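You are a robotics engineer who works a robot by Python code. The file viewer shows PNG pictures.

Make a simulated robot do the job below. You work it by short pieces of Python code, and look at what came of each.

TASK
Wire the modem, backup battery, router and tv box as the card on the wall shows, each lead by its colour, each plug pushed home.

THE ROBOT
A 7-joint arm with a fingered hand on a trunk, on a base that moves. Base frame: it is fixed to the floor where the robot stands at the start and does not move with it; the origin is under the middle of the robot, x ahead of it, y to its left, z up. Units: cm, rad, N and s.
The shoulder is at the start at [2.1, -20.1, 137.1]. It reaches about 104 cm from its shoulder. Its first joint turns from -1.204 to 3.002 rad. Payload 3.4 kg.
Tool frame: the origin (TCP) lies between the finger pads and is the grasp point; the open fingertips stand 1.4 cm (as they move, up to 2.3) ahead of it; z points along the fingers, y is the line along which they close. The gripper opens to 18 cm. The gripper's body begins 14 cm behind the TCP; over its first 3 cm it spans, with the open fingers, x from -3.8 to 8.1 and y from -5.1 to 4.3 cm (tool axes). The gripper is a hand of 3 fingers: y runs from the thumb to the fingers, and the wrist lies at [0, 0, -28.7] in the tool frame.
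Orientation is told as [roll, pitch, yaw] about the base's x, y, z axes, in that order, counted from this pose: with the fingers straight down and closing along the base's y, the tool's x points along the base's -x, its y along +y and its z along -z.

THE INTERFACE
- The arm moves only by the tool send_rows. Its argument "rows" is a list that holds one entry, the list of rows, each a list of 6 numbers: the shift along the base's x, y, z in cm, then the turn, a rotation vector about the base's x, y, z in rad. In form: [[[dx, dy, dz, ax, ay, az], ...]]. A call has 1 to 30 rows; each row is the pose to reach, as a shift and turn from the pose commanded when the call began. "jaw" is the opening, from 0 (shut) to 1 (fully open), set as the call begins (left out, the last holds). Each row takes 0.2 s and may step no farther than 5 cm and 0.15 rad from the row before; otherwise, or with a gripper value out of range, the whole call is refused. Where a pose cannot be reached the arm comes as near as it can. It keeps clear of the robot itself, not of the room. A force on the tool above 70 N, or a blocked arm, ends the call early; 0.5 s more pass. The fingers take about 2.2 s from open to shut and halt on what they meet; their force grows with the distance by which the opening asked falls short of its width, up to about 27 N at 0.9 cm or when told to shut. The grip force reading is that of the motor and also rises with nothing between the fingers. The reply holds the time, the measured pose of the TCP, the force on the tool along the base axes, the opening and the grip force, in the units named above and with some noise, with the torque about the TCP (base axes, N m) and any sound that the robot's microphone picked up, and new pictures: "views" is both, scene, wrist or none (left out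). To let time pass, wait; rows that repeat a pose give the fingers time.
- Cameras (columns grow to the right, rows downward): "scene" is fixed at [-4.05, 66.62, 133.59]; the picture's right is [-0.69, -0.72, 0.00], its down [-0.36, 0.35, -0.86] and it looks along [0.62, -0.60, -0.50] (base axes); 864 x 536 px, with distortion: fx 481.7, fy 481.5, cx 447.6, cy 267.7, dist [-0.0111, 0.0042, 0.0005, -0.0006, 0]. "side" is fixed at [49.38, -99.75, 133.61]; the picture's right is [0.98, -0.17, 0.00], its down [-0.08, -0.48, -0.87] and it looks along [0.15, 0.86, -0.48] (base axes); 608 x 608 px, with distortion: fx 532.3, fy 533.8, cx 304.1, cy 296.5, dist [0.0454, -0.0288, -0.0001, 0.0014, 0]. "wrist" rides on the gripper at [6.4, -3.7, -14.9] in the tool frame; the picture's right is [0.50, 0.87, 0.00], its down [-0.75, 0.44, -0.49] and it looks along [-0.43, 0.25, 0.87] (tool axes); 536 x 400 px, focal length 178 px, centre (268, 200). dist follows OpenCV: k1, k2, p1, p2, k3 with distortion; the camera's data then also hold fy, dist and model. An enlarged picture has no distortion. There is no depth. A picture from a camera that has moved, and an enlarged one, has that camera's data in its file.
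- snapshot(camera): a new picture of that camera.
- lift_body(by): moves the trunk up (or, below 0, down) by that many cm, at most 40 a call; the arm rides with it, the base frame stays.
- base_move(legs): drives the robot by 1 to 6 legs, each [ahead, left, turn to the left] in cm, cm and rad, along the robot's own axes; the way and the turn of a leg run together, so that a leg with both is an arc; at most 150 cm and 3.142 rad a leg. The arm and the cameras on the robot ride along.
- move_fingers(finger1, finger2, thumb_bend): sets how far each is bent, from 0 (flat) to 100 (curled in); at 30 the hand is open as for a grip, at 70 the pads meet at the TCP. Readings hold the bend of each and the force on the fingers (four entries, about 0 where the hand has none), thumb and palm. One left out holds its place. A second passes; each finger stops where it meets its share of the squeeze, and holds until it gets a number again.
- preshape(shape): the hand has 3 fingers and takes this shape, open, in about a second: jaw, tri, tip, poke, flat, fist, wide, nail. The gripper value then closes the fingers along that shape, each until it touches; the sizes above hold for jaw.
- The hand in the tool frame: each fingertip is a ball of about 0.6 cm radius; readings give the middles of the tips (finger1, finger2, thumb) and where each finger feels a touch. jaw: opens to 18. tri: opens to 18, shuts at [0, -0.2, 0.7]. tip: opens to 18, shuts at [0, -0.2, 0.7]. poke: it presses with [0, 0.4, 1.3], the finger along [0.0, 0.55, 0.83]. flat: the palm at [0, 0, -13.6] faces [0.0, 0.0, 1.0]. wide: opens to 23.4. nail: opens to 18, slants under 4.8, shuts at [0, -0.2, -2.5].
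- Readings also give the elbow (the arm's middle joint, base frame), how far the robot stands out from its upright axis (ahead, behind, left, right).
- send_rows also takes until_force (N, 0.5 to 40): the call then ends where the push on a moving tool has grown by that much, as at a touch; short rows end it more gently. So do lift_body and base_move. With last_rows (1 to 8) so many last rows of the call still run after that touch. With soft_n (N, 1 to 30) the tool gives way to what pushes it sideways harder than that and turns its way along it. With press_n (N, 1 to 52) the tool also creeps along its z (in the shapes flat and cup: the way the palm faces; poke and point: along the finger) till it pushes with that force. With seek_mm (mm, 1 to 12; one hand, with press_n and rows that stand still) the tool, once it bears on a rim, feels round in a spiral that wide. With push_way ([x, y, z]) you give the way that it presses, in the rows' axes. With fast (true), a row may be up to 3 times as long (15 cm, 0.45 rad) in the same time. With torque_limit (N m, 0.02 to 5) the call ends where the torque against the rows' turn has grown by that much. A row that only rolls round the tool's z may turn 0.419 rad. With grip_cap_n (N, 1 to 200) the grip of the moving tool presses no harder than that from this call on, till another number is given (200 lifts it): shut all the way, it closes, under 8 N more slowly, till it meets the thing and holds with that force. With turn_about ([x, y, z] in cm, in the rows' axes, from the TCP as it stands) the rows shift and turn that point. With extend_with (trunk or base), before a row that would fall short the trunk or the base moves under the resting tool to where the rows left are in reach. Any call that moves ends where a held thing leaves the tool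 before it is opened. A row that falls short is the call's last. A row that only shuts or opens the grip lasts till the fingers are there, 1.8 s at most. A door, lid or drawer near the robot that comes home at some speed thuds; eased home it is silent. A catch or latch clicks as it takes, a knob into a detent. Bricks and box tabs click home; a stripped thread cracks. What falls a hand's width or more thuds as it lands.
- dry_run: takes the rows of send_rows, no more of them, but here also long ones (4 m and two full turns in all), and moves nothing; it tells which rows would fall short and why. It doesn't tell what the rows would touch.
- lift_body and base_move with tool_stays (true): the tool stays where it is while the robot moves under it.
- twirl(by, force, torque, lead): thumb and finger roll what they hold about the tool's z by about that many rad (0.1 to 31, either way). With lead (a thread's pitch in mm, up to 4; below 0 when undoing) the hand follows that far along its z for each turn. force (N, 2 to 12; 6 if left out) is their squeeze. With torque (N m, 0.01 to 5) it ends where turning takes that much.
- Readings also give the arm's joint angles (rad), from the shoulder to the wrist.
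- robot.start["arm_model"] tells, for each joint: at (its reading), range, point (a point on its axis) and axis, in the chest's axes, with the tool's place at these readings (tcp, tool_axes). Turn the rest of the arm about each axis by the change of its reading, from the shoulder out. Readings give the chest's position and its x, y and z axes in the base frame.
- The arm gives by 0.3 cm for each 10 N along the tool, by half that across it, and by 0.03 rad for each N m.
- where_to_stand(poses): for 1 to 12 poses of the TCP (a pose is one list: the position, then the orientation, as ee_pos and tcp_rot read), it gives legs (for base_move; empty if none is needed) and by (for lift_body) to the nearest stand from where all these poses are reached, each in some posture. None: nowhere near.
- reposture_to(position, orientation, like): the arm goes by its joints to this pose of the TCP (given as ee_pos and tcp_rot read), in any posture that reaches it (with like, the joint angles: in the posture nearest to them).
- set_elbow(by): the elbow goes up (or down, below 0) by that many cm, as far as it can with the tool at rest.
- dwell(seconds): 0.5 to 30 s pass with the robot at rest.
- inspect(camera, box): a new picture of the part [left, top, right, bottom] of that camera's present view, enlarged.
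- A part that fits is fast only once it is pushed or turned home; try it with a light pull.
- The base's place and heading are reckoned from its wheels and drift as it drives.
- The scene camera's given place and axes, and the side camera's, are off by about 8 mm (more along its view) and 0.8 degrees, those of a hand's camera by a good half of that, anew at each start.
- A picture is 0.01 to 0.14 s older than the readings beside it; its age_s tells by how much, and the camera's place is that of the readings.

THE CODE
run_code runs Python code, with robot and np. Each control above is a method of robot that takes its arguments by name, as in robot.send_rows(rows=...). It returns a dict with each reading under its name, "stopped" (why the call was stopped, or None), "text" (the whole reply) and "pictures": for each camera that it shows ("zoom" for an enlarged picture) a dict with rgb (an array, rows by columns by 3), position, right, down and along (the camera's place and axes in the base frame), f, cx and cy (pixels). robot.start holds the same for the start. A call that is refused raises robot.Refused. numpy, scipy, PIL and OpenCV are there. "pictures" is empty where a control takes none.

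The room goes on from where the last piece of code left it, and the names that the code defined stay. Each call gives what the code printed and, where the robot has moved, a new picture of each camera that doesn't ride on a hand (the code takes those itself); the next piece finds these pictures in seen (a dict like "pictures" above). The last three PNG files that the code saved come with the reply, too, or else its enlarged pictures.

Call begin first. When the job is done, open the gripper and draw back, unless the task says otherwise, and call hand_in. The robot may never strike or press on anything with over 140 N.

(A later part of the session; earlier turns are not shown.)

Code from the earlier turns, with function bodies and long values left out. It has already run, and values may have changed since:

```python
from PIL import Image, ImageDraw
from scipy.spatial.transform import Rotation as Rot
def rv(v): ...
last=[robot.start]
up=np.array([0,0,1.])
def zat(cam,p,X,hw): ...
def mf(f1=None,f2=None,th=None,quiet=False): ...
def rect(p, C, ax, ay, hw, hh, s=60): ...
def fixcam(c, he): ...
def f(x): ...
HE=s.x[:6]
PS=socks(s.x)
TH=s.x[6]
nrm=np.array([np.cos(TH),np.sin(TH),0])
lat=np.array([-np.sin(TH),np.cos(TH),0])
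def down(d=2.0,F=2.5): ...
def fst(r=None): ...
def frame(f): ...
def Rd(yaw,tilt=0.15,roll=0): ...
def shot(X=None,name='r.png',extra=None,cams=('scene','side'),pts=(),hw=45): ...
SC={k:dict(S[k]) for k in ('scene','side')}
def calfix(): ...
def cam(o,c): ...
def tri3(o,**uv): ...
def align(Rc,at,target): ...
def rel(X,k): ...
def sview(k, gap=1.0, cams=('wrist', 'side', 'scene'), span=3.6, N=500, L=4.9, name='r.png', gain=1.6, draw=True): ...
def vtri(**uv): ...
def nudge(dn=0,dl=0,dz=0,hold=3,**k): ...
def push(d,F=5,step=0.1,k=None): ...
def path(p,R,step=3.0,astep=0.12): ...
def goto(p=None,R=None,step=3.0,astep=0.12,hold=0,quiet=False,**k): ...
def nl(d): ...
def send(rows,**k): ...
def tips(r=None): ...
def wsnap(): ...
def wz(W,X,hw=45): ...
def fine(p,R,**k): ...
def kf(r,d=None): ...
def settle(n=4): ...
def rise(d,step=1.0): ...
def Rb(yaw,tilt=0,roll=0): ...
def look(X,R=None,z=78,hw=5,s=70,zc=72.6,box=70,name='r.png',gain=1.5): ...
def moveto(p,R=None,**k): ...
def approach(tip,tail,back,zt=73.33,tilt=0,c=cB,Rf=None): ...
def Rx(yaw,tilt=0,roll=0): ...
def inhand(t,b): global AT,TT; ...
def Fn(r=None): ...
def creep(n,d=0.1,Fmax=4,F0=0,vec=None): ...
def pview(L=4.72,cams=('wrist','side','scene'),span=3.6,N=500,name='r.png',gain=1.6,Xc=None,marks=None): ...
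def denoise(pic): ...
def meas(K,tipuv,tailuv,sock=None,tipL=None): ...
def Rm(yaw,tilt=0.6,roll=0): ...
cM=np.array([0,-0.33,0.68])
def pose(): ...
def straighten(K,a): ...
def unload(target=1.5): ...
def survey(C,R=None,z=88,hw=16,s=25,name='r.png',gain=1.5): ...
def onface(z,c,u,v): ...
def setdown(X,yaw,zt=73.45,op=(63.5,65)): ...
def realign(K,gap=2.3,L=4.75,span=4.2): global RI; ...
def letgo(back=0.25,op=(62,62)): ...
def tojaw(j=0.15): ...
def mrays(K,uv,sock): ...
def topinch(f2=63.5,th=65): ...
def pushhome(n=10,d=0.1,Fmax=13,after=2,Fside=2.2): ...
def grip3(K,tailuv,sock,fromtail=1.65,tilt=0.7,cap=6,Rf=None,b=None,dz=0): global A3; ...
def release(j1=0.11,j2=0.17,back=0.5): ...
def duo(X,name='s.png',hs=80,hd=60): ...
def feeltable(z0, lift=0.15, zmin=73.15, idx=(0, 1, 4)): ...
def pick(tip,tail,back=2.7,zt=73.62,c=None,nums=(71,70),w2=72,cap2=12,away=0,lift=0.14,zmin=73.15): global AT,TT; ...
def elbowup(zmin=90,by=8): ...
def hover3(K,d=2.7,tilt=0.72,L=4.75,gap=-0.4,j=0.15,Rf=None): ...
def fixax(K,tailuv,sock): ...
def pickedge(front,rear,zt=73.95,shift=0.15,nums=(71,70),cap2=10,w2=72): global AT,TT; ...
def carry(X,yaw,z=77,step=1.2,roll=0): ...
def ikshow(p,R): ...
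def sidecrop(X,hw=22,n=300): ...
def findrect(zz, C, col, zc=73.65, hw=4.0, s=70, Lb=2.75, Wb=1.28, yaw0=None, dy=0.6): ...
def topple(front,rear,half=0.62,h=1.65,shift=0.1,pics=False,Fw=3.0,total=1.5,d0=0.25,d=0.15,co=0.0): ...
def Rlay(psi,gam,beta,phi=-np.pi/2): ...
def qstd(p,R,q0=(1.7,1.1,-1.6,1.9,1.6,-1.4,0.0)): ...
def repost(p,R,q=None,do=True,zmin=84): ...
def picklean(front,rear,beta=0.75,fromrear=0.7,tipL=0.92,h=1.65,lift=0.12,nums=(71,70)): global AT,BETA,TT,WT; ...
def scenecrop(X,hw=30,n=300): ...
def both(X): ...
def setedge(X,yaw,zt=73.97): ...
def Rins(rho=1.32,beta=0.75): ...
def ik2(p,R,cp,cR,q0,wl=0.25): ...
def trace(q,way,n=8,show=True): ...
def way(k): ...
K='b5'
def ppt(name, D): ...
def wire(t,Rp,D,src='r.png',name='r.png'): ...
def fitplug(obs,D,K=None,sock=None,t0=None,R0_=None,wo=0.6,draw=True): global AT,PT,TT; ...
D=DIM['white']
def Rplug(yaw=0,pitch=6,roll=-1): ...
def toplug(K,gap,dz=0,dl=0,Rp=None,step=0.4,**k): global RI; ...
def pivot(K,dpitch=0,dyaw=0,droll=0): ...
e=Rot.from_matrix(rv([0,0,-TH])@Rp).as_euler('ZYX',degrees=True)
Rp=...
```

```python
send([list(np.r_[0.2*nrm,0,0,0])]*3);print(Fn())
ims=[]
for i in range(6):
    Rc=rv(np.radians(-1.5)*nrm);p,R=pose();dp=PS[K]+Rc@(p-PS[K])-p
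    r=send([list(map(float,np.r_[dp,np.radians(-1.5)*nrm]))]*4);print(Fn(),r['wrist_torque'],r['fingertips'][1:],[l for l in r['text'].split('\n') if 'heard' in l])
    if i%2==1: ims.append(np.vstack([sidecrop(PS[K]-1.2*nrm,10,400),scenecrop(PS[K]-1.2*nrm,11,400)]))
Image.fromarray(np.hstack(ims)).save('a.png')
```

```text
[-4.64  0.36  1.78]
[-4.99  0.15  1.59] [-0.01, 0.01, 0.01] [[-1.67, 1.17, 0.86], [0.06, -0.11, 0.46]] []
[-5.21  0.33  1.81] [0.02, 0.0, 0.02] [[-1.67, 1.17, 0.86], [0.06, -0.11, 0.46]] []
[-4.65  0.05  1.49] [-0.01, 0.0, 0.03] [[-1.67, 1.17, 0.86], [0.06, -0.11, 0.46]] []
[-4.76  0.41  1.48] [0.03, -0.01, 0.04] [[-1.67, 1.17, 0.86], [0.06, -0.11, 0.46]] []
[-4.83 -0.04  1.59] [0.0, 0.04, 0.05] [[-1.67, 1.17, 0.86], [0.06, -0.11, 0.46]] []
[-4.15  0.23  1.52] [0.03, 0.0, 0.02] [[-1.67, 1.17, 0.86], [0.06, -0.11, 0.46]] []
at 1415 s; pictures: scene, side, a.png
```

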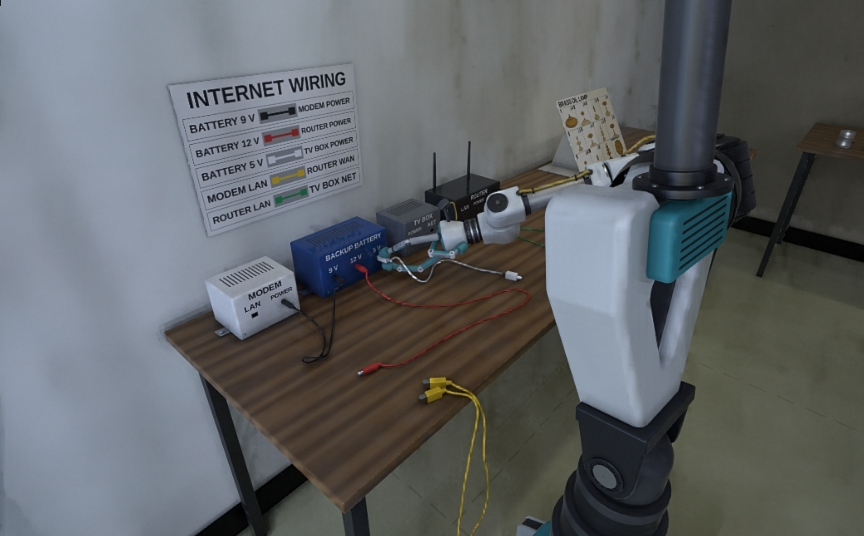

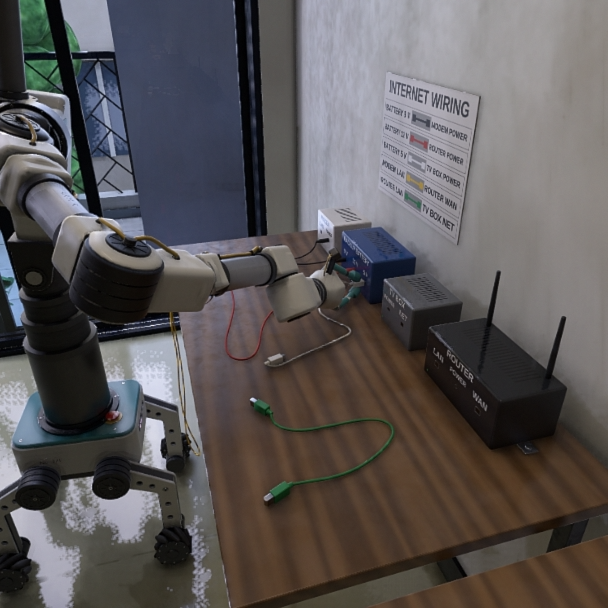

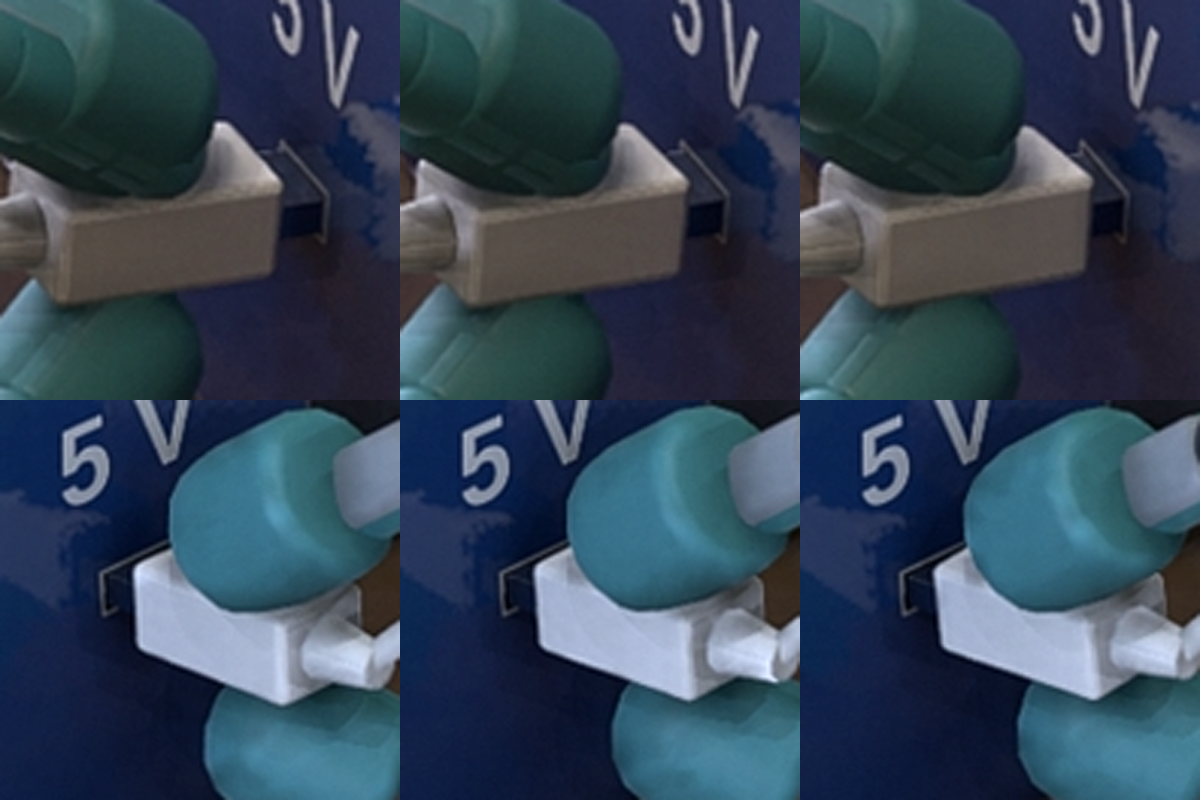

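```python
sview(K,0.3,L=2.0,span=2.6,draw=False,gain=1.7)
```

```text
wrist socket seen at [0.   0.37 0.12] 0.16 False
side socket seen at [ 0.   -0.6   0.65] 0.21 False
scene socket seen at [0.   0.19 0.45] 0.16 False
at 1415 s; pictures: scene, side, r.png
```

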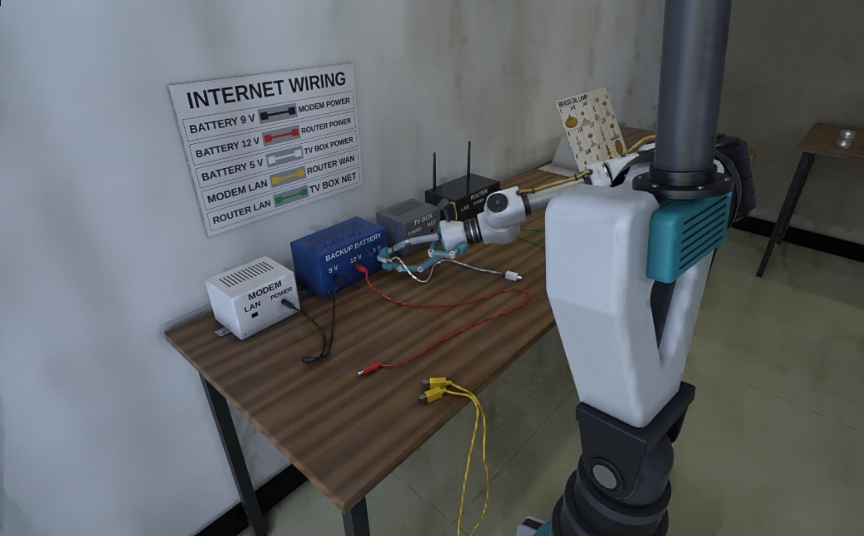

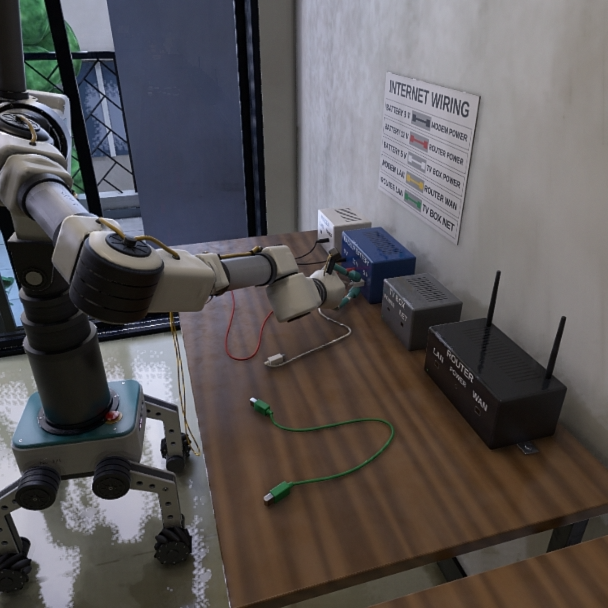

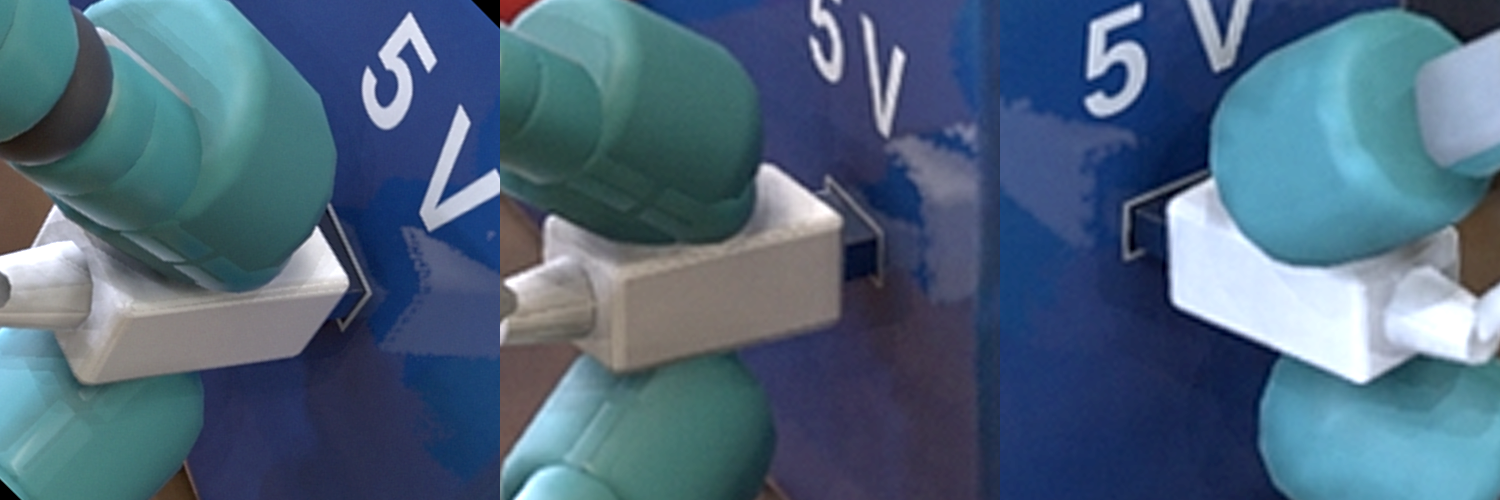

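```python
t,Rp=fitplug(dict(wrist=dict(frt=(349,280),frb=(297,358),rrb=(82,386),rrt=(128,309)),
  side=dict(frt=(843,220),frb=(838,320),rrb=(617,374),rrt=(618,274),flt=(770,162),rlt=(545,214)),
  scene=dict(flt=(1167,203),flb=(1172,303),rlb=(1364,384),rlt=(1361,280),rrt=(1457,226))),D,K,sock=dict(wrist=(336,265),side=(853,231),scene=(1177,211)))
e=Rot.from_matrix(rv([0,0,-TH])@Rp).as_euler('ZYX',degrees=True)
pivot(K,dyaw=-0.9*e[0],dpitch=-0.9*e[1],droll=-0.9*e[2]);print(Fn())
sn=pushhome(n=12,Fmax=11,after=1,Fside=3.5)
sview(K,0.3,L=2.0,span=2.6,draw=False,gain=1.7)
```

```text
tip [0.35 0.07 0.  ] yaw,pitch(down+),roll(left up+) [ 6.86  1.76 -0.34] rms 2.7 offs [-1. -1.  2.  0.  0. -0.]
in hand TT [0.48 1.04 2.78] a [0.52 0.3  0.8 ] n [ 0.74 -0.62 -0.25]
t 1416.9 p [81.08, 5.85, 77.68] e [-1.187, 0.833, 2.578] F [-2.4, 0.4, 0.9] w 17.89 gf 9.9 ff [0.1, 9.7, 0.1, 0.1, 11.3, 0.0] stop None
[-2.61  0.39  1.25]
0.1 F [-3.94  0.39  2.51] [[-1.67, 1.17, 0.86], [-0.05, -0.02, 0.49]] [0.1, 9.6, 11.8]  
0.2 F [-5.12  0.11  1.56] [[-1.67, 1.17, 0.86], [-0.05, -0.02, 0.49]] [0.0, 9.6, 11.3]  
0.3 F [-6.53  0.29  2.61] [[-1.67, 1.17, 0.86], [0.0, 0.02, 0.36]] [0.0, 9.5, 11.8]  
0.4 F [-7.2   0.23  2.14] [[-1.65, 1.19, 0.88], [0.0, 0.02, 0.36]] [0.0, 9.5, 11.8]  
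0.5 F [-8.55 -0.4   2.16] [[-1.65, 1.19, 0.88], [0.0, 0.02, 0.36]] [0.1, 9.5, 11.8]  
0.6 F [-9.64 -0.19  2.32] [[-1.7, 1.16, 0.94], [0.0, 0.02, 0.36]] [0.0, 9.4, 11.6]  
0.7 F [-9.63 -0.54  2.23] [[-1.75, 1.09, 0.97], [0.0, 0.02, 0.36]] [0.0, 9.3, 11.6]  
0.8 F [-10.82  -0.6    2.06] [[-1.76, 1.0, 0.84], [0.0, 0.02, 0.36]] [0.1, 9.3, 11.7]  
0.9 F [-8.54 -1.9   0.61] [[-1.85, 0.62, 0.86], [-0.01, -0.56, 0.84]] [0.0, 8.2, 8.0]  
1.0 F [-8.31 -1.76  1.39] [[-1.85, 0.62, 0.86], [0.04, -0.4, 0.68]] [0.1, 8.6, 9.4]  
1.1 F [-10.53  -2.35   0.88] [[-1.89, 0.63, 0.8], [0.04, -0.4, 0.68]] [0.1, 8.7, 8.8]  
1.2 F [-10.5   -2.23   0.91] [[-1.89, 0.63, 0.8], [0.04, -0.4, 0.68]] [0.1, 8.8, 8.9]  
wrist socket seen at [ 0.   -0.23  0.64] 0.12 False
side socket seen at [ 0.   -0.6   0.01] 0.19 False
scene socket seen at [ 0.   -0.6  -0.36] 0.3 False
at 1426 s; pictures: scene, side, w.png, r.png
```

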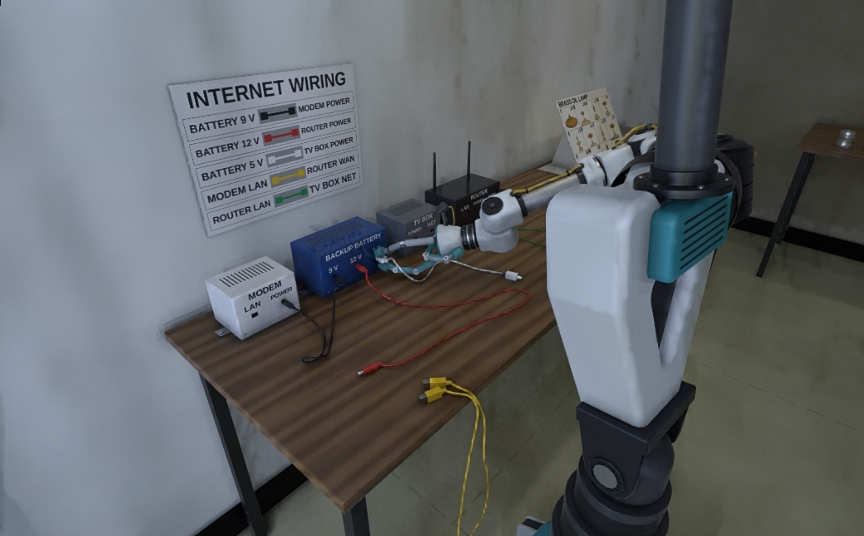

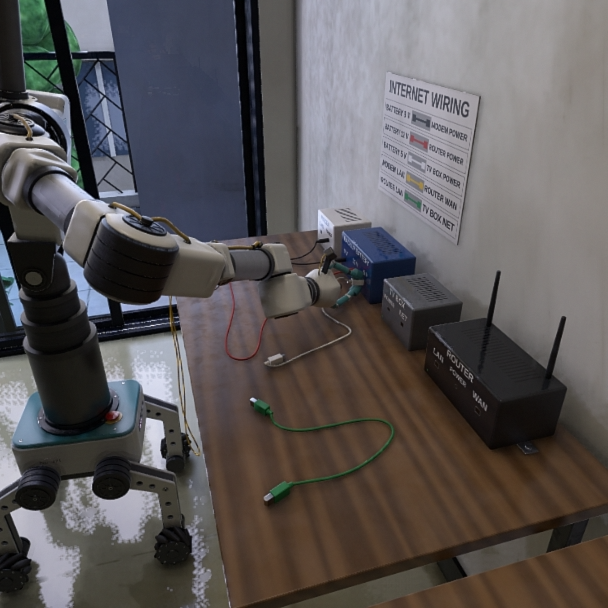

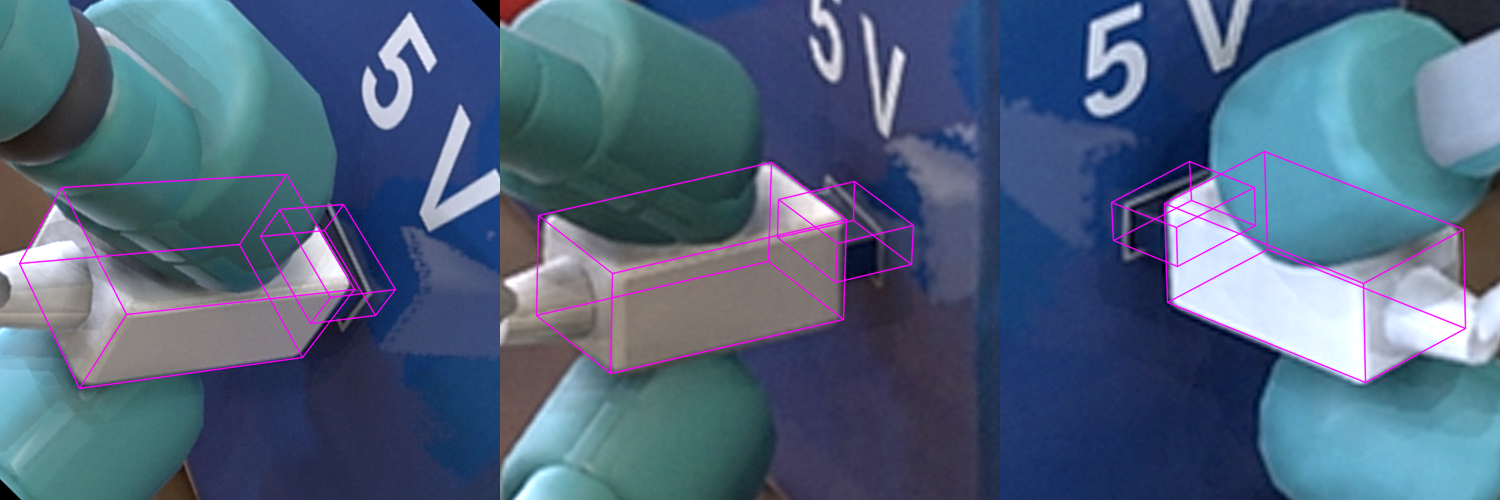

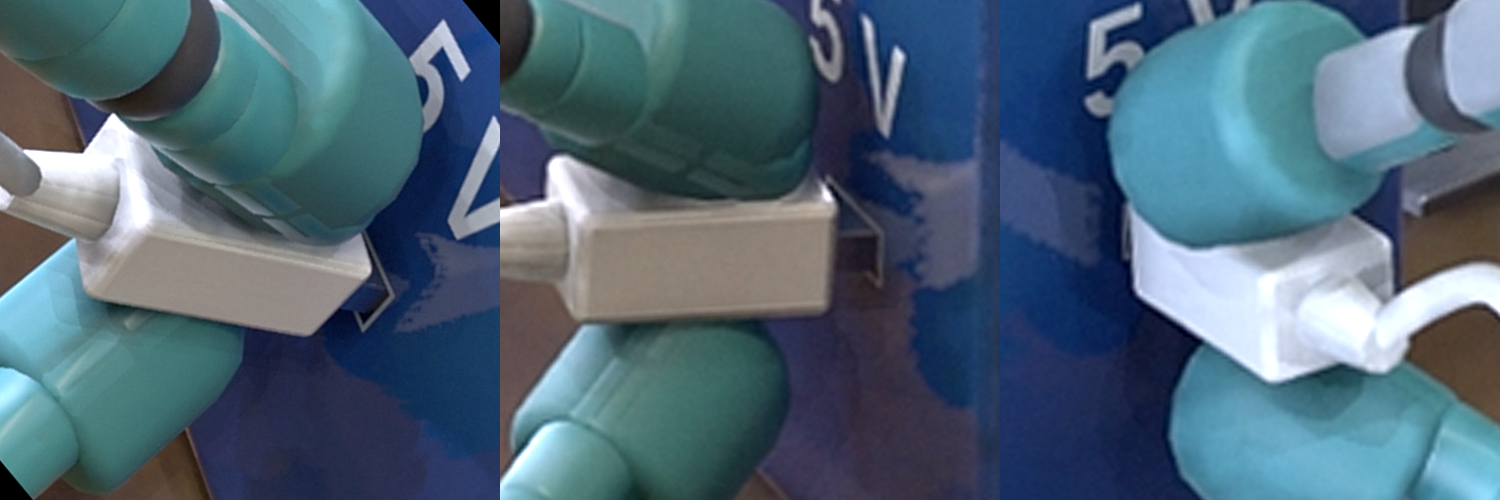

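```python
for i in range(10):
    r=send([list(np.r_[-0.1*nrm,0,0,0])]*3);F=Fn()
    if F[0]>-2.5: break
print(i+1,F);fst()
sview(K,0.3,L=3.0,span=3.0,draw=False,gain=1.7)
```

```text
7 [-1.44 -0.76  0.44]
   [100.0, 64.0, 70.0] [[-2.81, -1.28, -18.69], [-1.76, 0.66, 0.71], [0.04, -0.4, 0.68]] [0.1, 8.4, 0.0, 0.0, 8.4, 0.1] [None, [-1.47, 0.48, 0.81], [-0.28, -0.24, 0.72]] F [-0.9, -1.3, 0.4] [81.83, 5.87, 77.65]
wrist socket seen at [-0.    0.04  0.12] 0.12 False
side socket seen at [ 0.   -0.6   0.01] 0.21 False
scene socket seen at [ 0.   -0.6  -0.43] 0.29 False
at 1432 s; pictures: scene, side, r.png
```

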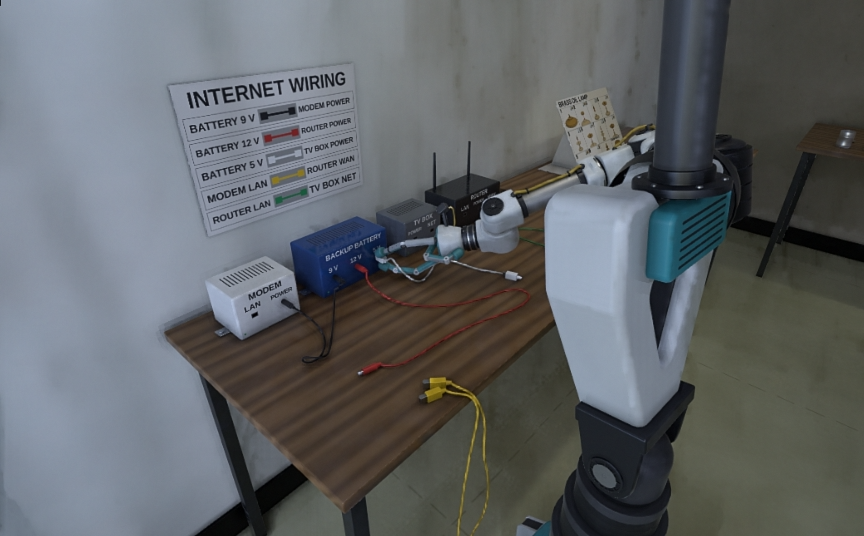

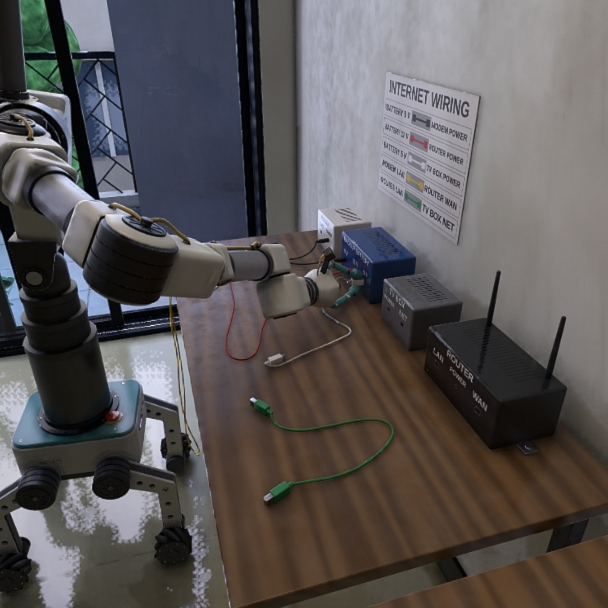

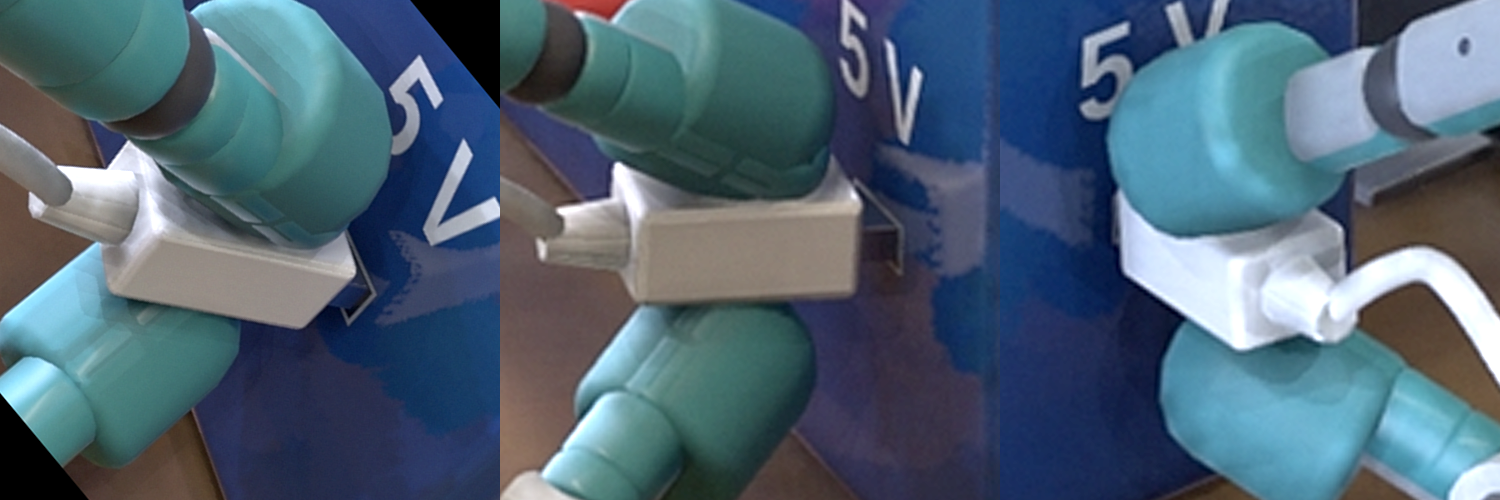

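```python
t,Rp=fitplug(dict(wrist=dict(frt=(357,271),frb=(303,329),rrb=(106,293),rrt=(150,232),rlt=(130,141),tail=(40,203)),
  side=dict(frt=(863,202),frb=(855,296),rrb=(640,304),rrt=(643,213),rlt=(615,162),tail=(545,243)),
  scene=dict(flb=(1123,275),rlb=(1243,351),rlt=(1243,259),rrt=(1343,224),flt=(1117,196),tail=(1335,322))),D,K,sock=dict(side=(879,227)))
e=Rot.from_matrix(rv([0,0,-TH])@Rp).as_euler('ZYX',degrees=True)
pivot(K,dyaw=-e[0],dpitch=-e[1],droll=-e[2]);print(Fn(),pose()[1][:,2]);fst()
sview(K,0.3,L=3.0,span=3.0,draw=False,gain=1.7)
```

```text
tip [ 0.53 -0.03  0.  ] yaw,pitch(down+),roll(left up+) [-8.74  3.74 -3.99] rms 4.4 offs [-21.  14.   0.  -0.  -1.   0.]
in hand TT [0.28 0.9  2.53] a [0.53 0.45 0.72] n [ 0.75 -0.64 -0.16]
t 1434.3 p [81.81, 5.72, 77.46] e [-1.323, 0.849, 2.628] F [-0.9, -0.4, 1.0] w 18.16 gf 8.3 ff [0.1, 7.5, 0.0, 0.0, 8.6, 0.0] stop None
[-0.77 -0.29  0.89] [ 0.64  0.75 -0.16]
   [100.0, 64.0, 70.0] [[-2.81, -1.28, -18.69], [-1.76, 0.66, 0.71], [0.04, -0.4, 0.68]] [0.1, 7.5, 0.0, 0.0, 8.6, 0.0] [None, [-1.44, 0.39, 0.87], [-0.28, -0.17, 0.8]] F [-0.9, -0.4, 1.0] [81.81, 5.72, 77.46]
wrist socket seen at [-0.   -0.04  0.16] 0.14 False
side socket seen at [ 0.   -0.6   0.01] 0.23 False
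scene socket seen at [-0.    0.6   0.65] 0.18 False
at 1435 s; pictures: scene, side, w.png, r.png
```

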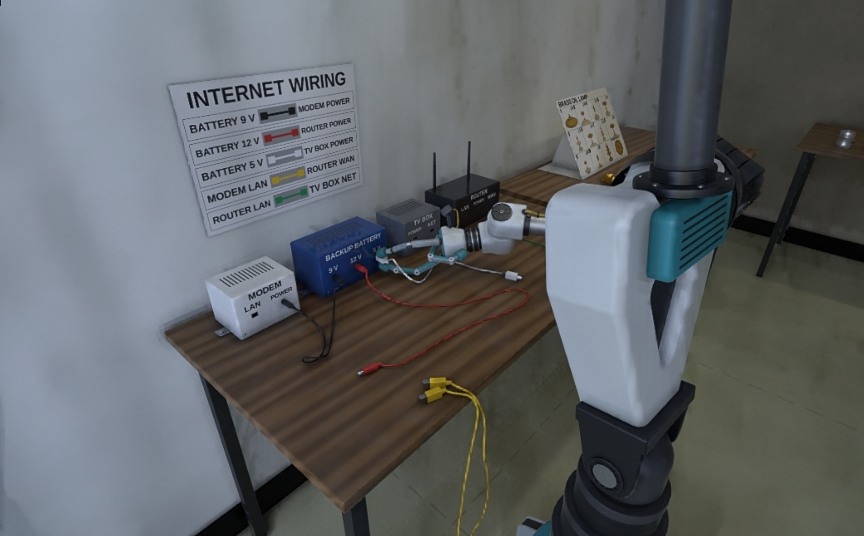

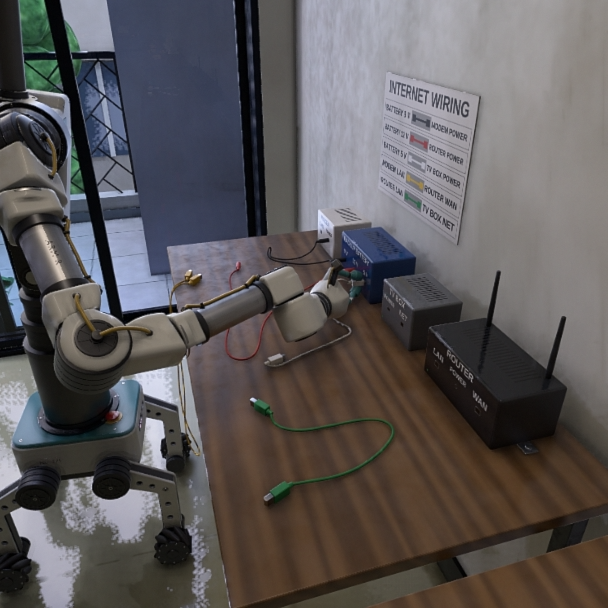

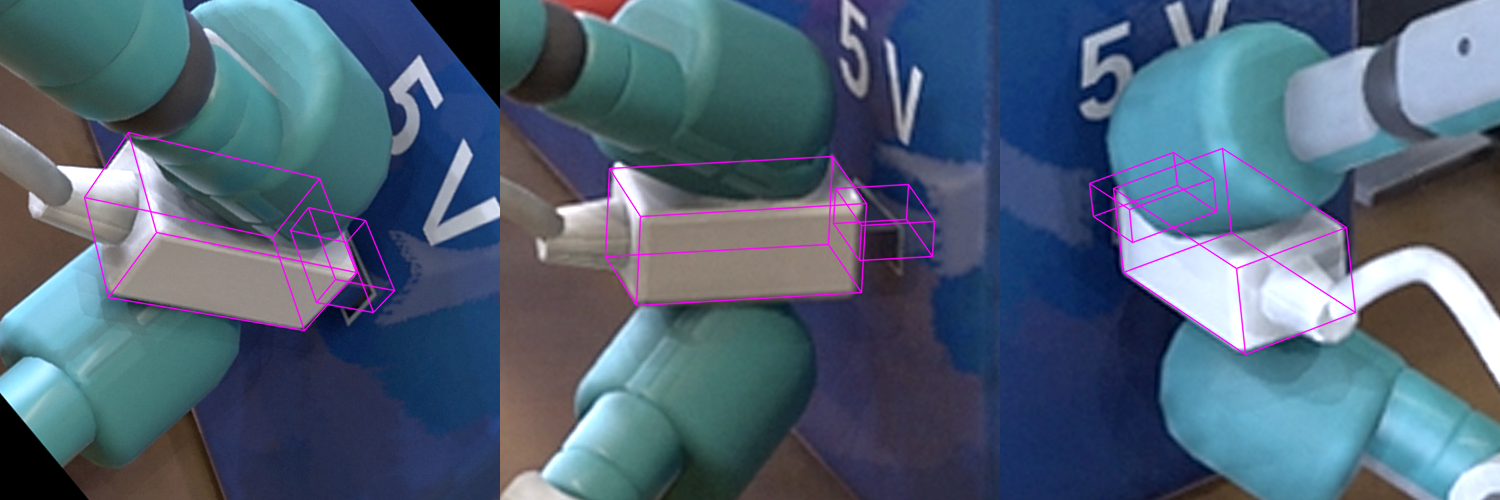

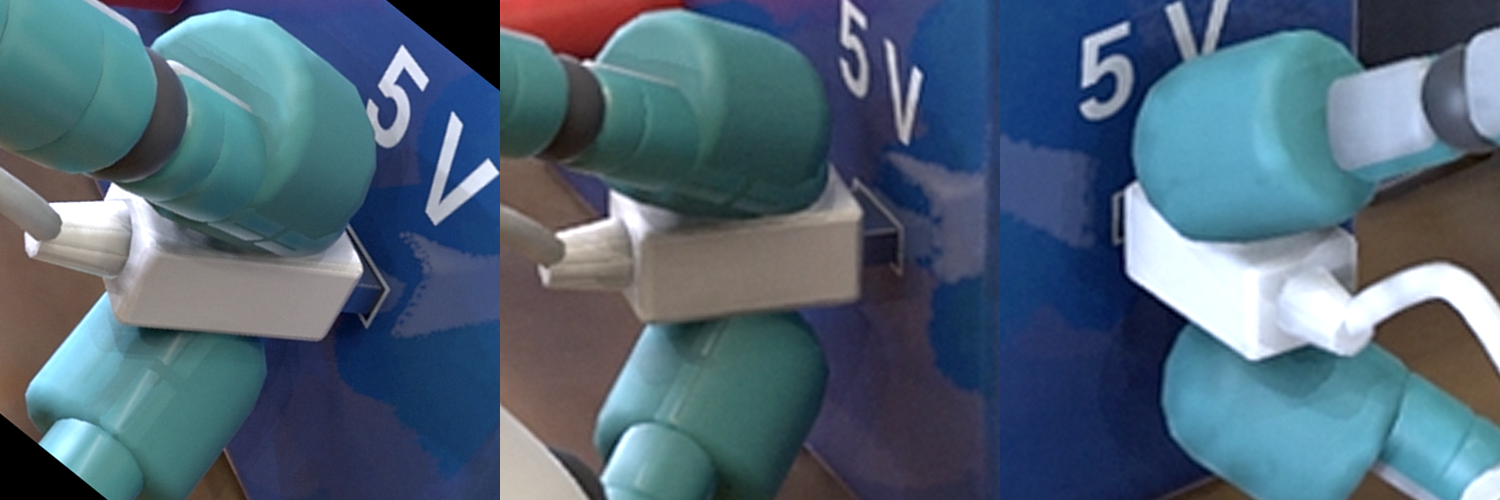

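```python
send([list(np.r_[0.15*nrm,0,0,0])]*3);print(Fn())
send([list(np.r_[-0.1*nrm,0,0,0])]*3);print(Fn())
ims=[]
def both2(X,n=350): return np.vstack([sidecrop(X,16,n),scenecrop(X,17,n)])
Xc=PS[K]-2.5*nrm
send([[0]*6],grip_cap_n=6)
mf(None,66,69.5,quiet=True);fst();ims.append(both2(Xc))
mf(None,63,66,quiet=True);fst();ims.append(both2(Xc))
moveto(pose()[0]-1.6*lat-0.2*nrm,None,step=0.4);fst();ims.append(both2(Xc))
moveto(pose()[0]-2.6*lat+[0,0,0.8]-0.3*nrm,None,step=0.6);fst();ims.append(both2(Xc))
Image.fromarray(np.hstack(ims)).save('a.png')
```

```text
[-0.99  0.06  0.  ]
[-2.09 -0.32  0.1 ]
   [100.0, 65.0, 69.0] [[-2.81, -1.28, -18.69], [-1.58, 0.79, 0.75], [-0.05, -0.95, 0.8]] [0.0, 3.0, 0.0, 0.0, 0.9, 0.1] [None, [-1.12, 0.62, 0.69], [-0.39, -0.67, 0.81]] F [-0.5, -0.4, -0.4] [81.82, 5.65, 77.45]
   [100.0, 63.0, 67.0] [[-2.81, -1.28, -18.69], [-1.91, 0.97, 0.85], [0.07, -1.53, 0.84]] [0.1, 0.4, 0.0, 0.1, 0.1, 0.1] [None, [-5.78, 3.39, -6.9], None] F [0.5, 0.4, -0.2] [81.81, 5.69, 77.5]
t 1441.0 p [81.87, 4.2, 77.51] e [-1.321, 0.847, 2.63] F [-0.4, 0.9, 3.3] w 18.22 gf 1.5 ff [0.0, 2.8, 0.0, 0.0, 0.0, 0.0] stop None
   [100.0, 63.0, 67.0] [[-2.81, -1.28, -18.69], [-1.81, 1.14, 0.67], [0.07, -1.53, 0.84]] [0.0, 2.8, 0.0, 0.0, 0.0, 0.0] [None, [-5.8, 3.48, -6.98], None] F [-0.4, 0.9, 3.3] [81.87, 4.2, 77.51]
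t 1442.5 p [81.93, 1.59, 78.25] e [-1.322, 0.848, 2.63] F [-0.6, -0.5, 0.2] w 18.22 gf 0.1 ff [0.0, 0.0, 0.0, 0.0, 0.1, 0.0] stop None
   [100.0, 60.0, 67.0] [[-2.81, -1.28, -18.69], [-2.27, 1.53, 0.95], [0.07, -1.53, 0.84]] [0.0, 0.0, 0.0, 0.0, 0.1, 0.0] None F [-0.6, -0.5, 0.2] [81.93, 1.59, 78.25]
at 1442 s; pictures: scene, side, a.png
```

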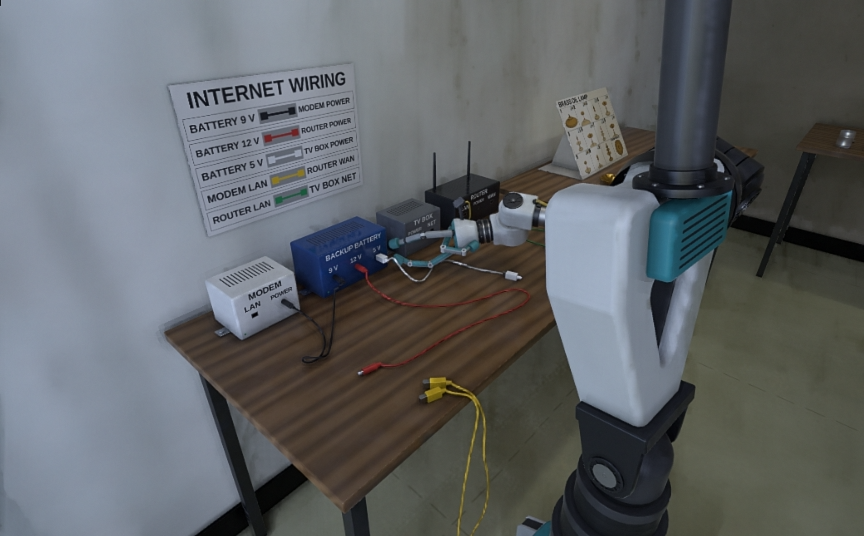

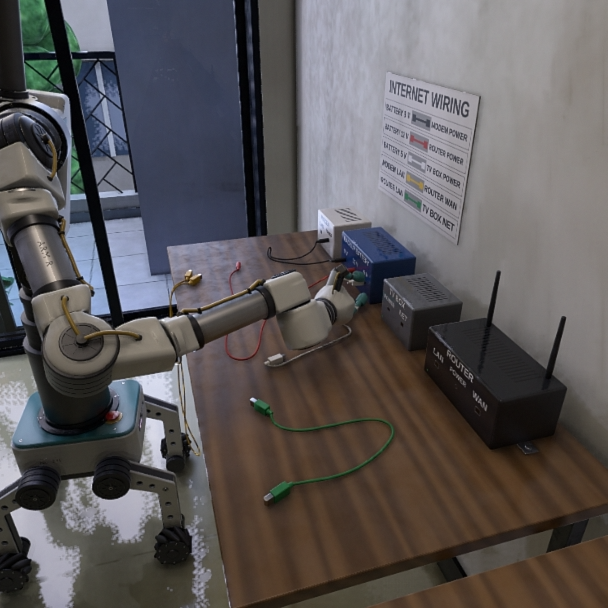

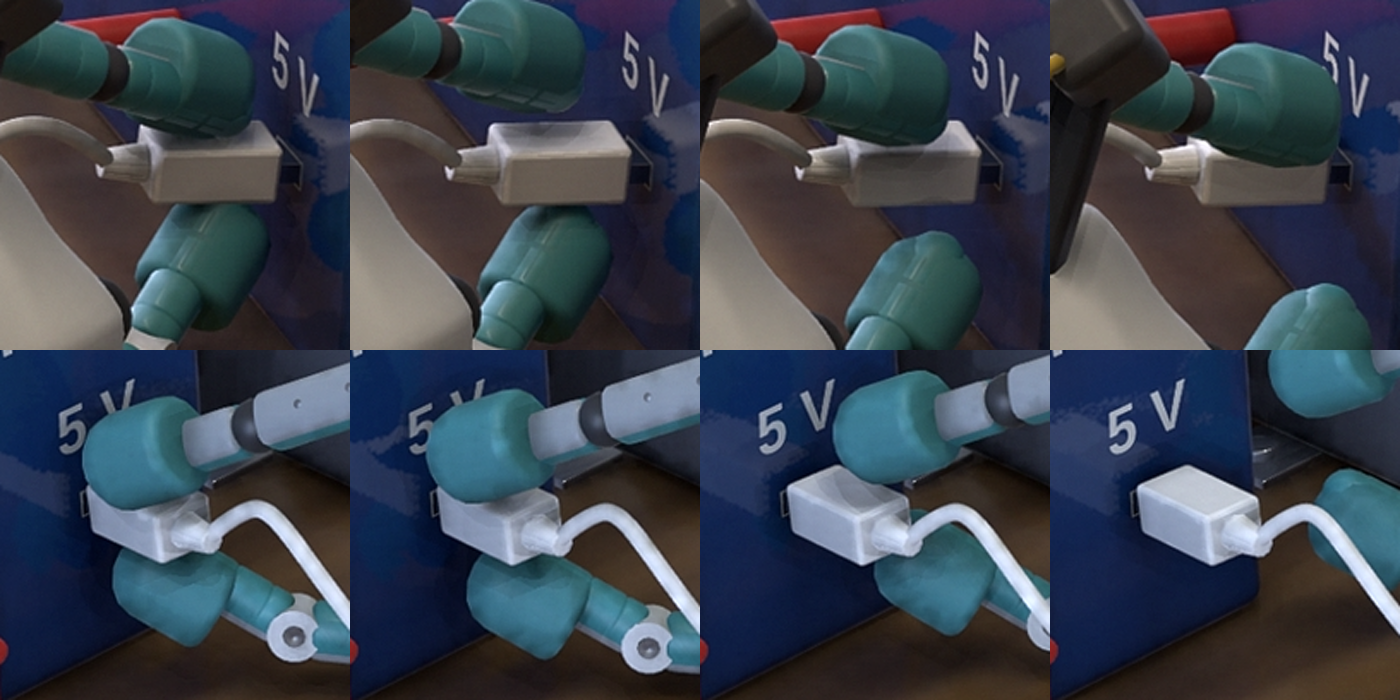

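```python
moveto(pose()[0]-1.5*lat+[0,0,3]-0.5*nrm,None,step=0.8)
moveto(pose()[0]+[0,0,5]-3*nrm,None,step=1.5)
moveto([70,-6,86],Rb(0.6,0.5),step=1.5,astep=0.1);print(last[0]['joint angles'],last[0]['elbow'])
tojaw(0.5)
R=Rm(TH,1.0);camT=np.array([6.4,-3.7,-14.9])
p=PS['tvP']-7*nrm+[0,0,3.5]-R@cM;print('cam',rel(p+R@camT,'tvP'))
ikshow(p,R)
```

```text
t 1443.9 p [81.5, -0.12, 81.14] e [-1.322, 0.848, 2.63] F [-0.4, -0.2, 0.1] w 18.22 gf 0.1 ff [0.0, 0.1, 0.0, 0.0, 0.0, 0.1] stop None
t 1445.2 p [78.69, -0.62, 86.13] e [-1.32, 0.85, 2.631] F [0.8, 0.7, -0.7] w 18.22 gf 0.1 ff [0.1, 0.1, 0.0, 0.0, 0.1, 0.1] stop None
t 1448.5 p [70.32, -5.78, 86.21] e [0.249, 0.444, -1.999] F [-1.2, 0.3, 0.0] w 18.22 gf 0.2 ff [0.0, 0.0, 0.0, 0.0, 0.0, 0.1] stop None
[1.038, 1.187, -0.815, 2.283, 1.262, -1.337, 1.468] [31.39, -36.63, 102.8]
   [50.0, 50.0, 50.0] [[4.35, 2.68, 0.64], [-4.39, 2.66, 0.72], [0.07, -5.08, 0.85]] [0.0, 0.1, 0.1, 0.0, 0.0, 0.1] None F [-0.9, -0.4, 0.3] [70.32, -5.77, 86.19]
cam [-23.57  -3.37   6.53]
[ 0.96  1.23 -1.36  2.21  0.02 -0.88 -0.14] 0.0 elbow [ 29.52 -36.39 100.98] wrist [53.36 -9.49 96.04]
at 1452 s; pictures: scene, side
```

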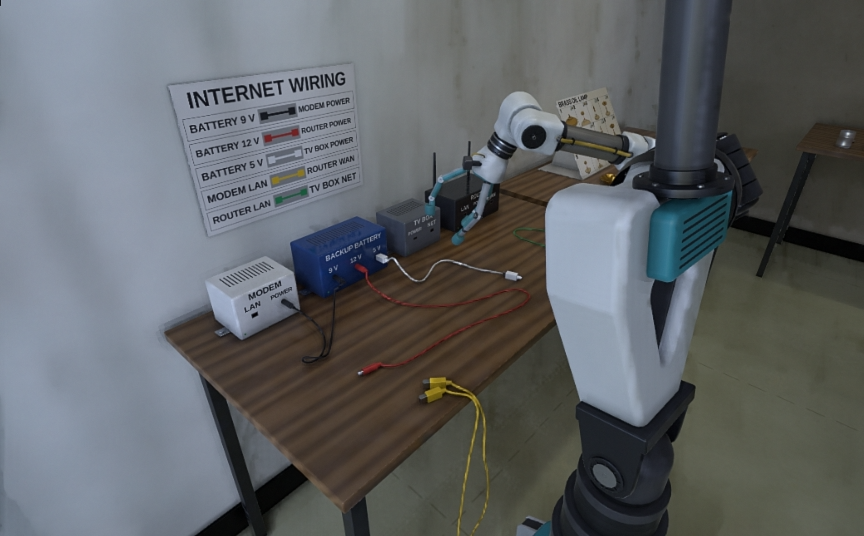

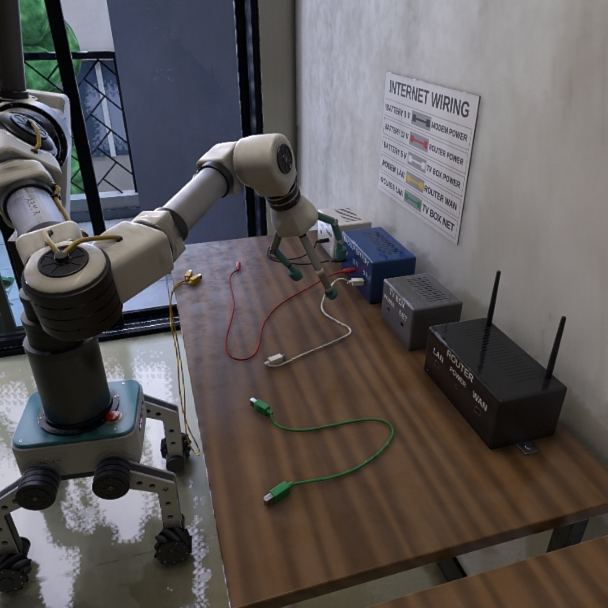

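```python
send([[0]*6]*3,jaw=0.2)
R=Rm(TH,0.95);p=PS['tvP']-4.5*nrm+1.5*lat+[0,0,4]-R@cM
moveto(p-5*nrm+[0,0,4],R,step=2,astep=0.12);moveto(p,R,step=1.5);print(last[0]['joint angles'])
W=wsnap();ims=[]
for k in ('tvP','tvN'):
    z=fixcam(wz(W,PS[k],45),HE);im=rect(z,PS[k],-lat,up,1.2,1.2,200).astype(float)
    ims.append(np.clip(255*(im/255*3)**0.7,0,255).astype(np.uint8))
Image.fromarray(np.hstack(ims)).save('a.png')
z=zat('side',SC['side'],np.array([58,-17,73.]),50);Image.fromarray(np.clip(z['rgb']*1.3,0,255).astype(np.uint8)).save('s.png')
```

```text
t 1459.6 p [74.64, -5.63, 85.08] e [-0.002, -0.954, 0.11] F [-0.8, 1.4, 0.3] w 3.47 gf 0.1 ff [0.1, 0.0, 0.0, 0.0, 0.0, 0.0] stop None
t 1461.0 p [79.54, -4.97, 81.1] e [0.0, -0.954, 0.11] F [0.9, 0.2, -0.4] w 3.47 gf 0.0 ff [0.0, 0.0, 0.0, 0.1, 0.1, 0.1] stop None
[1.108, 1.136, -1.424, 2.189, 0.161, -0.97, -0.213]
at 1462 s; pictures: scene, side, a.png, s.png
```

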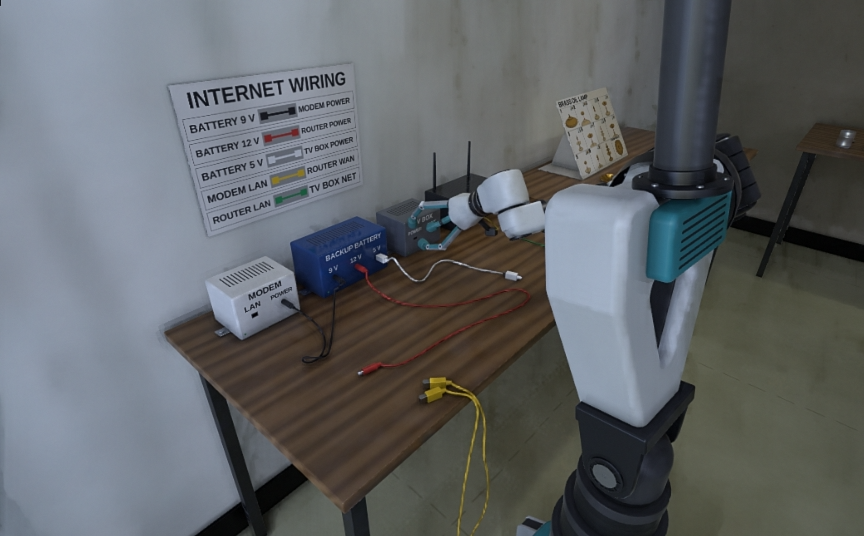

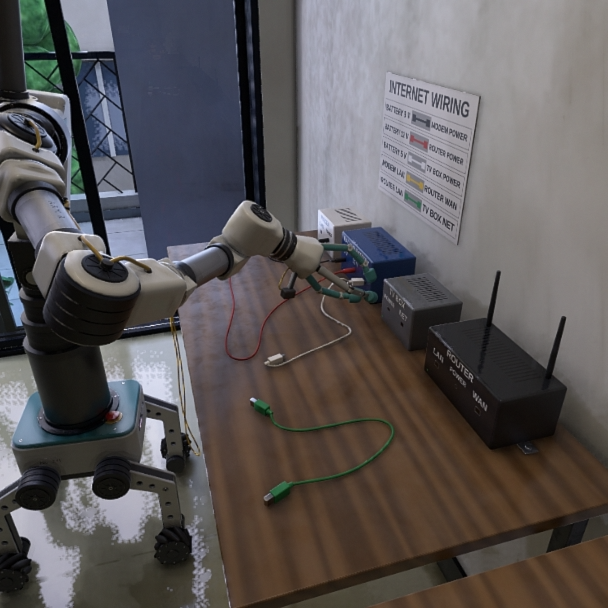

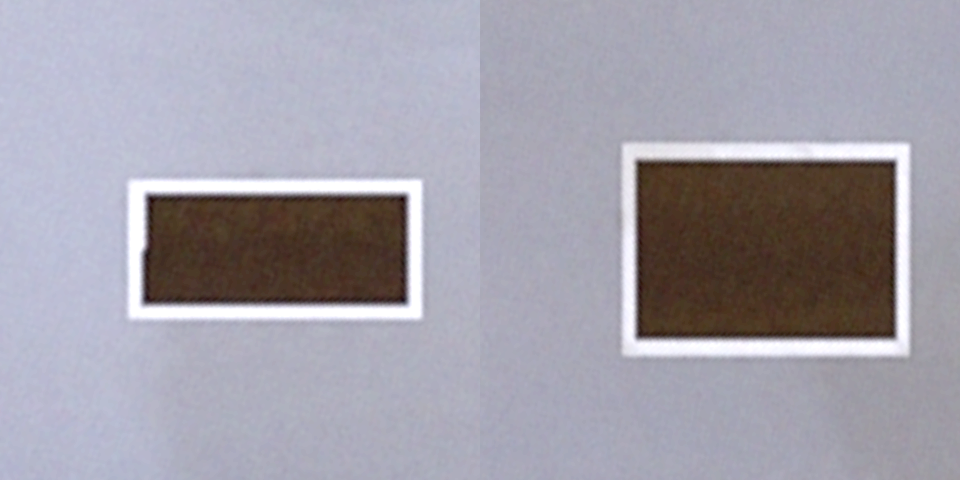

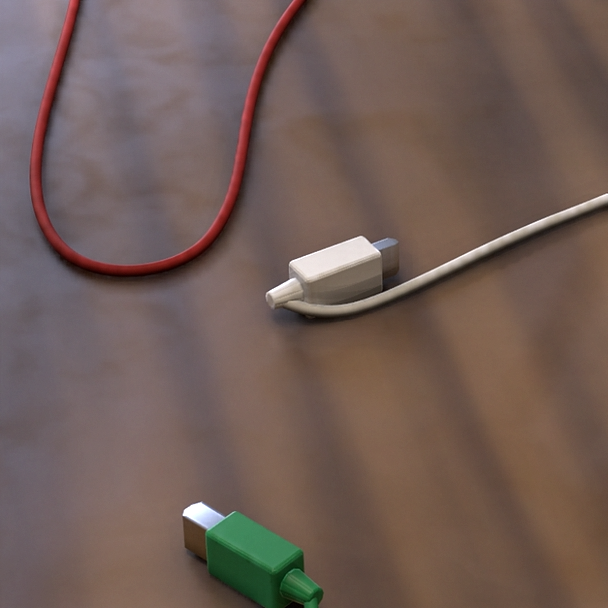

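```python
moveto(pose()[0]+[0,0,4]-3*nrm,None,step=1.5)
R=Rm(TH,0.7);G=PS[K]-2.7*nrm
moveto(G-R@cM+[0,0,8]-4*nrm,R,step=2);settle(2);moveto(G-R@cM+[0,0,4.2]-0.8*nrm,R,step=1);print(last[0]['joint angles'],last[0]['elbow'])
sview(K,-0.4,L=6,span=3.8,draw=False,gain=1.5)
```

```text
t 1462.8 p [76.66, -5.56, 84.96] e [-0.001, -0.955, 0.109] F [0.1, -0.4, -0.2] w 3.47 gf 0.1 ff [0.0, 0.0, 0.0, 0.0, 0.1, 0.1] stop None
t 1464.6 p [76.36, 6.37, 85.26] e [0.001, -0.693, 0.11] F [0.0, -0.6, 0.0] w 3.47 gf 0.2 ff [0.0, 0.1, 0.0, 0.0, 0.0, 0.0] stop None
t 1467.3 p [79.55, 6.83, 81.38] e [0.002, -0.694, 0.112] F [-0.3, -1.3, 0.2] w 3.47 gf 0.2 ff [0.1, 0.0, 0.0, 0.1, 0.0, 0.0] stop None
[1.33, 0.806, -1.454, 2.149, 0.579, -1.347, -0.286] [44.32, -26.94, 100.35]
wrist socket seen at [ 0.   -0.05  0.56] 0.3 False
side socket seen at [ 0.  -0.6  0. ] 0.21 False
scene socket seen at [-0.   -0.22  0.65] 0.2 False
at 1468 s; pictures: scene, side, r.png
```

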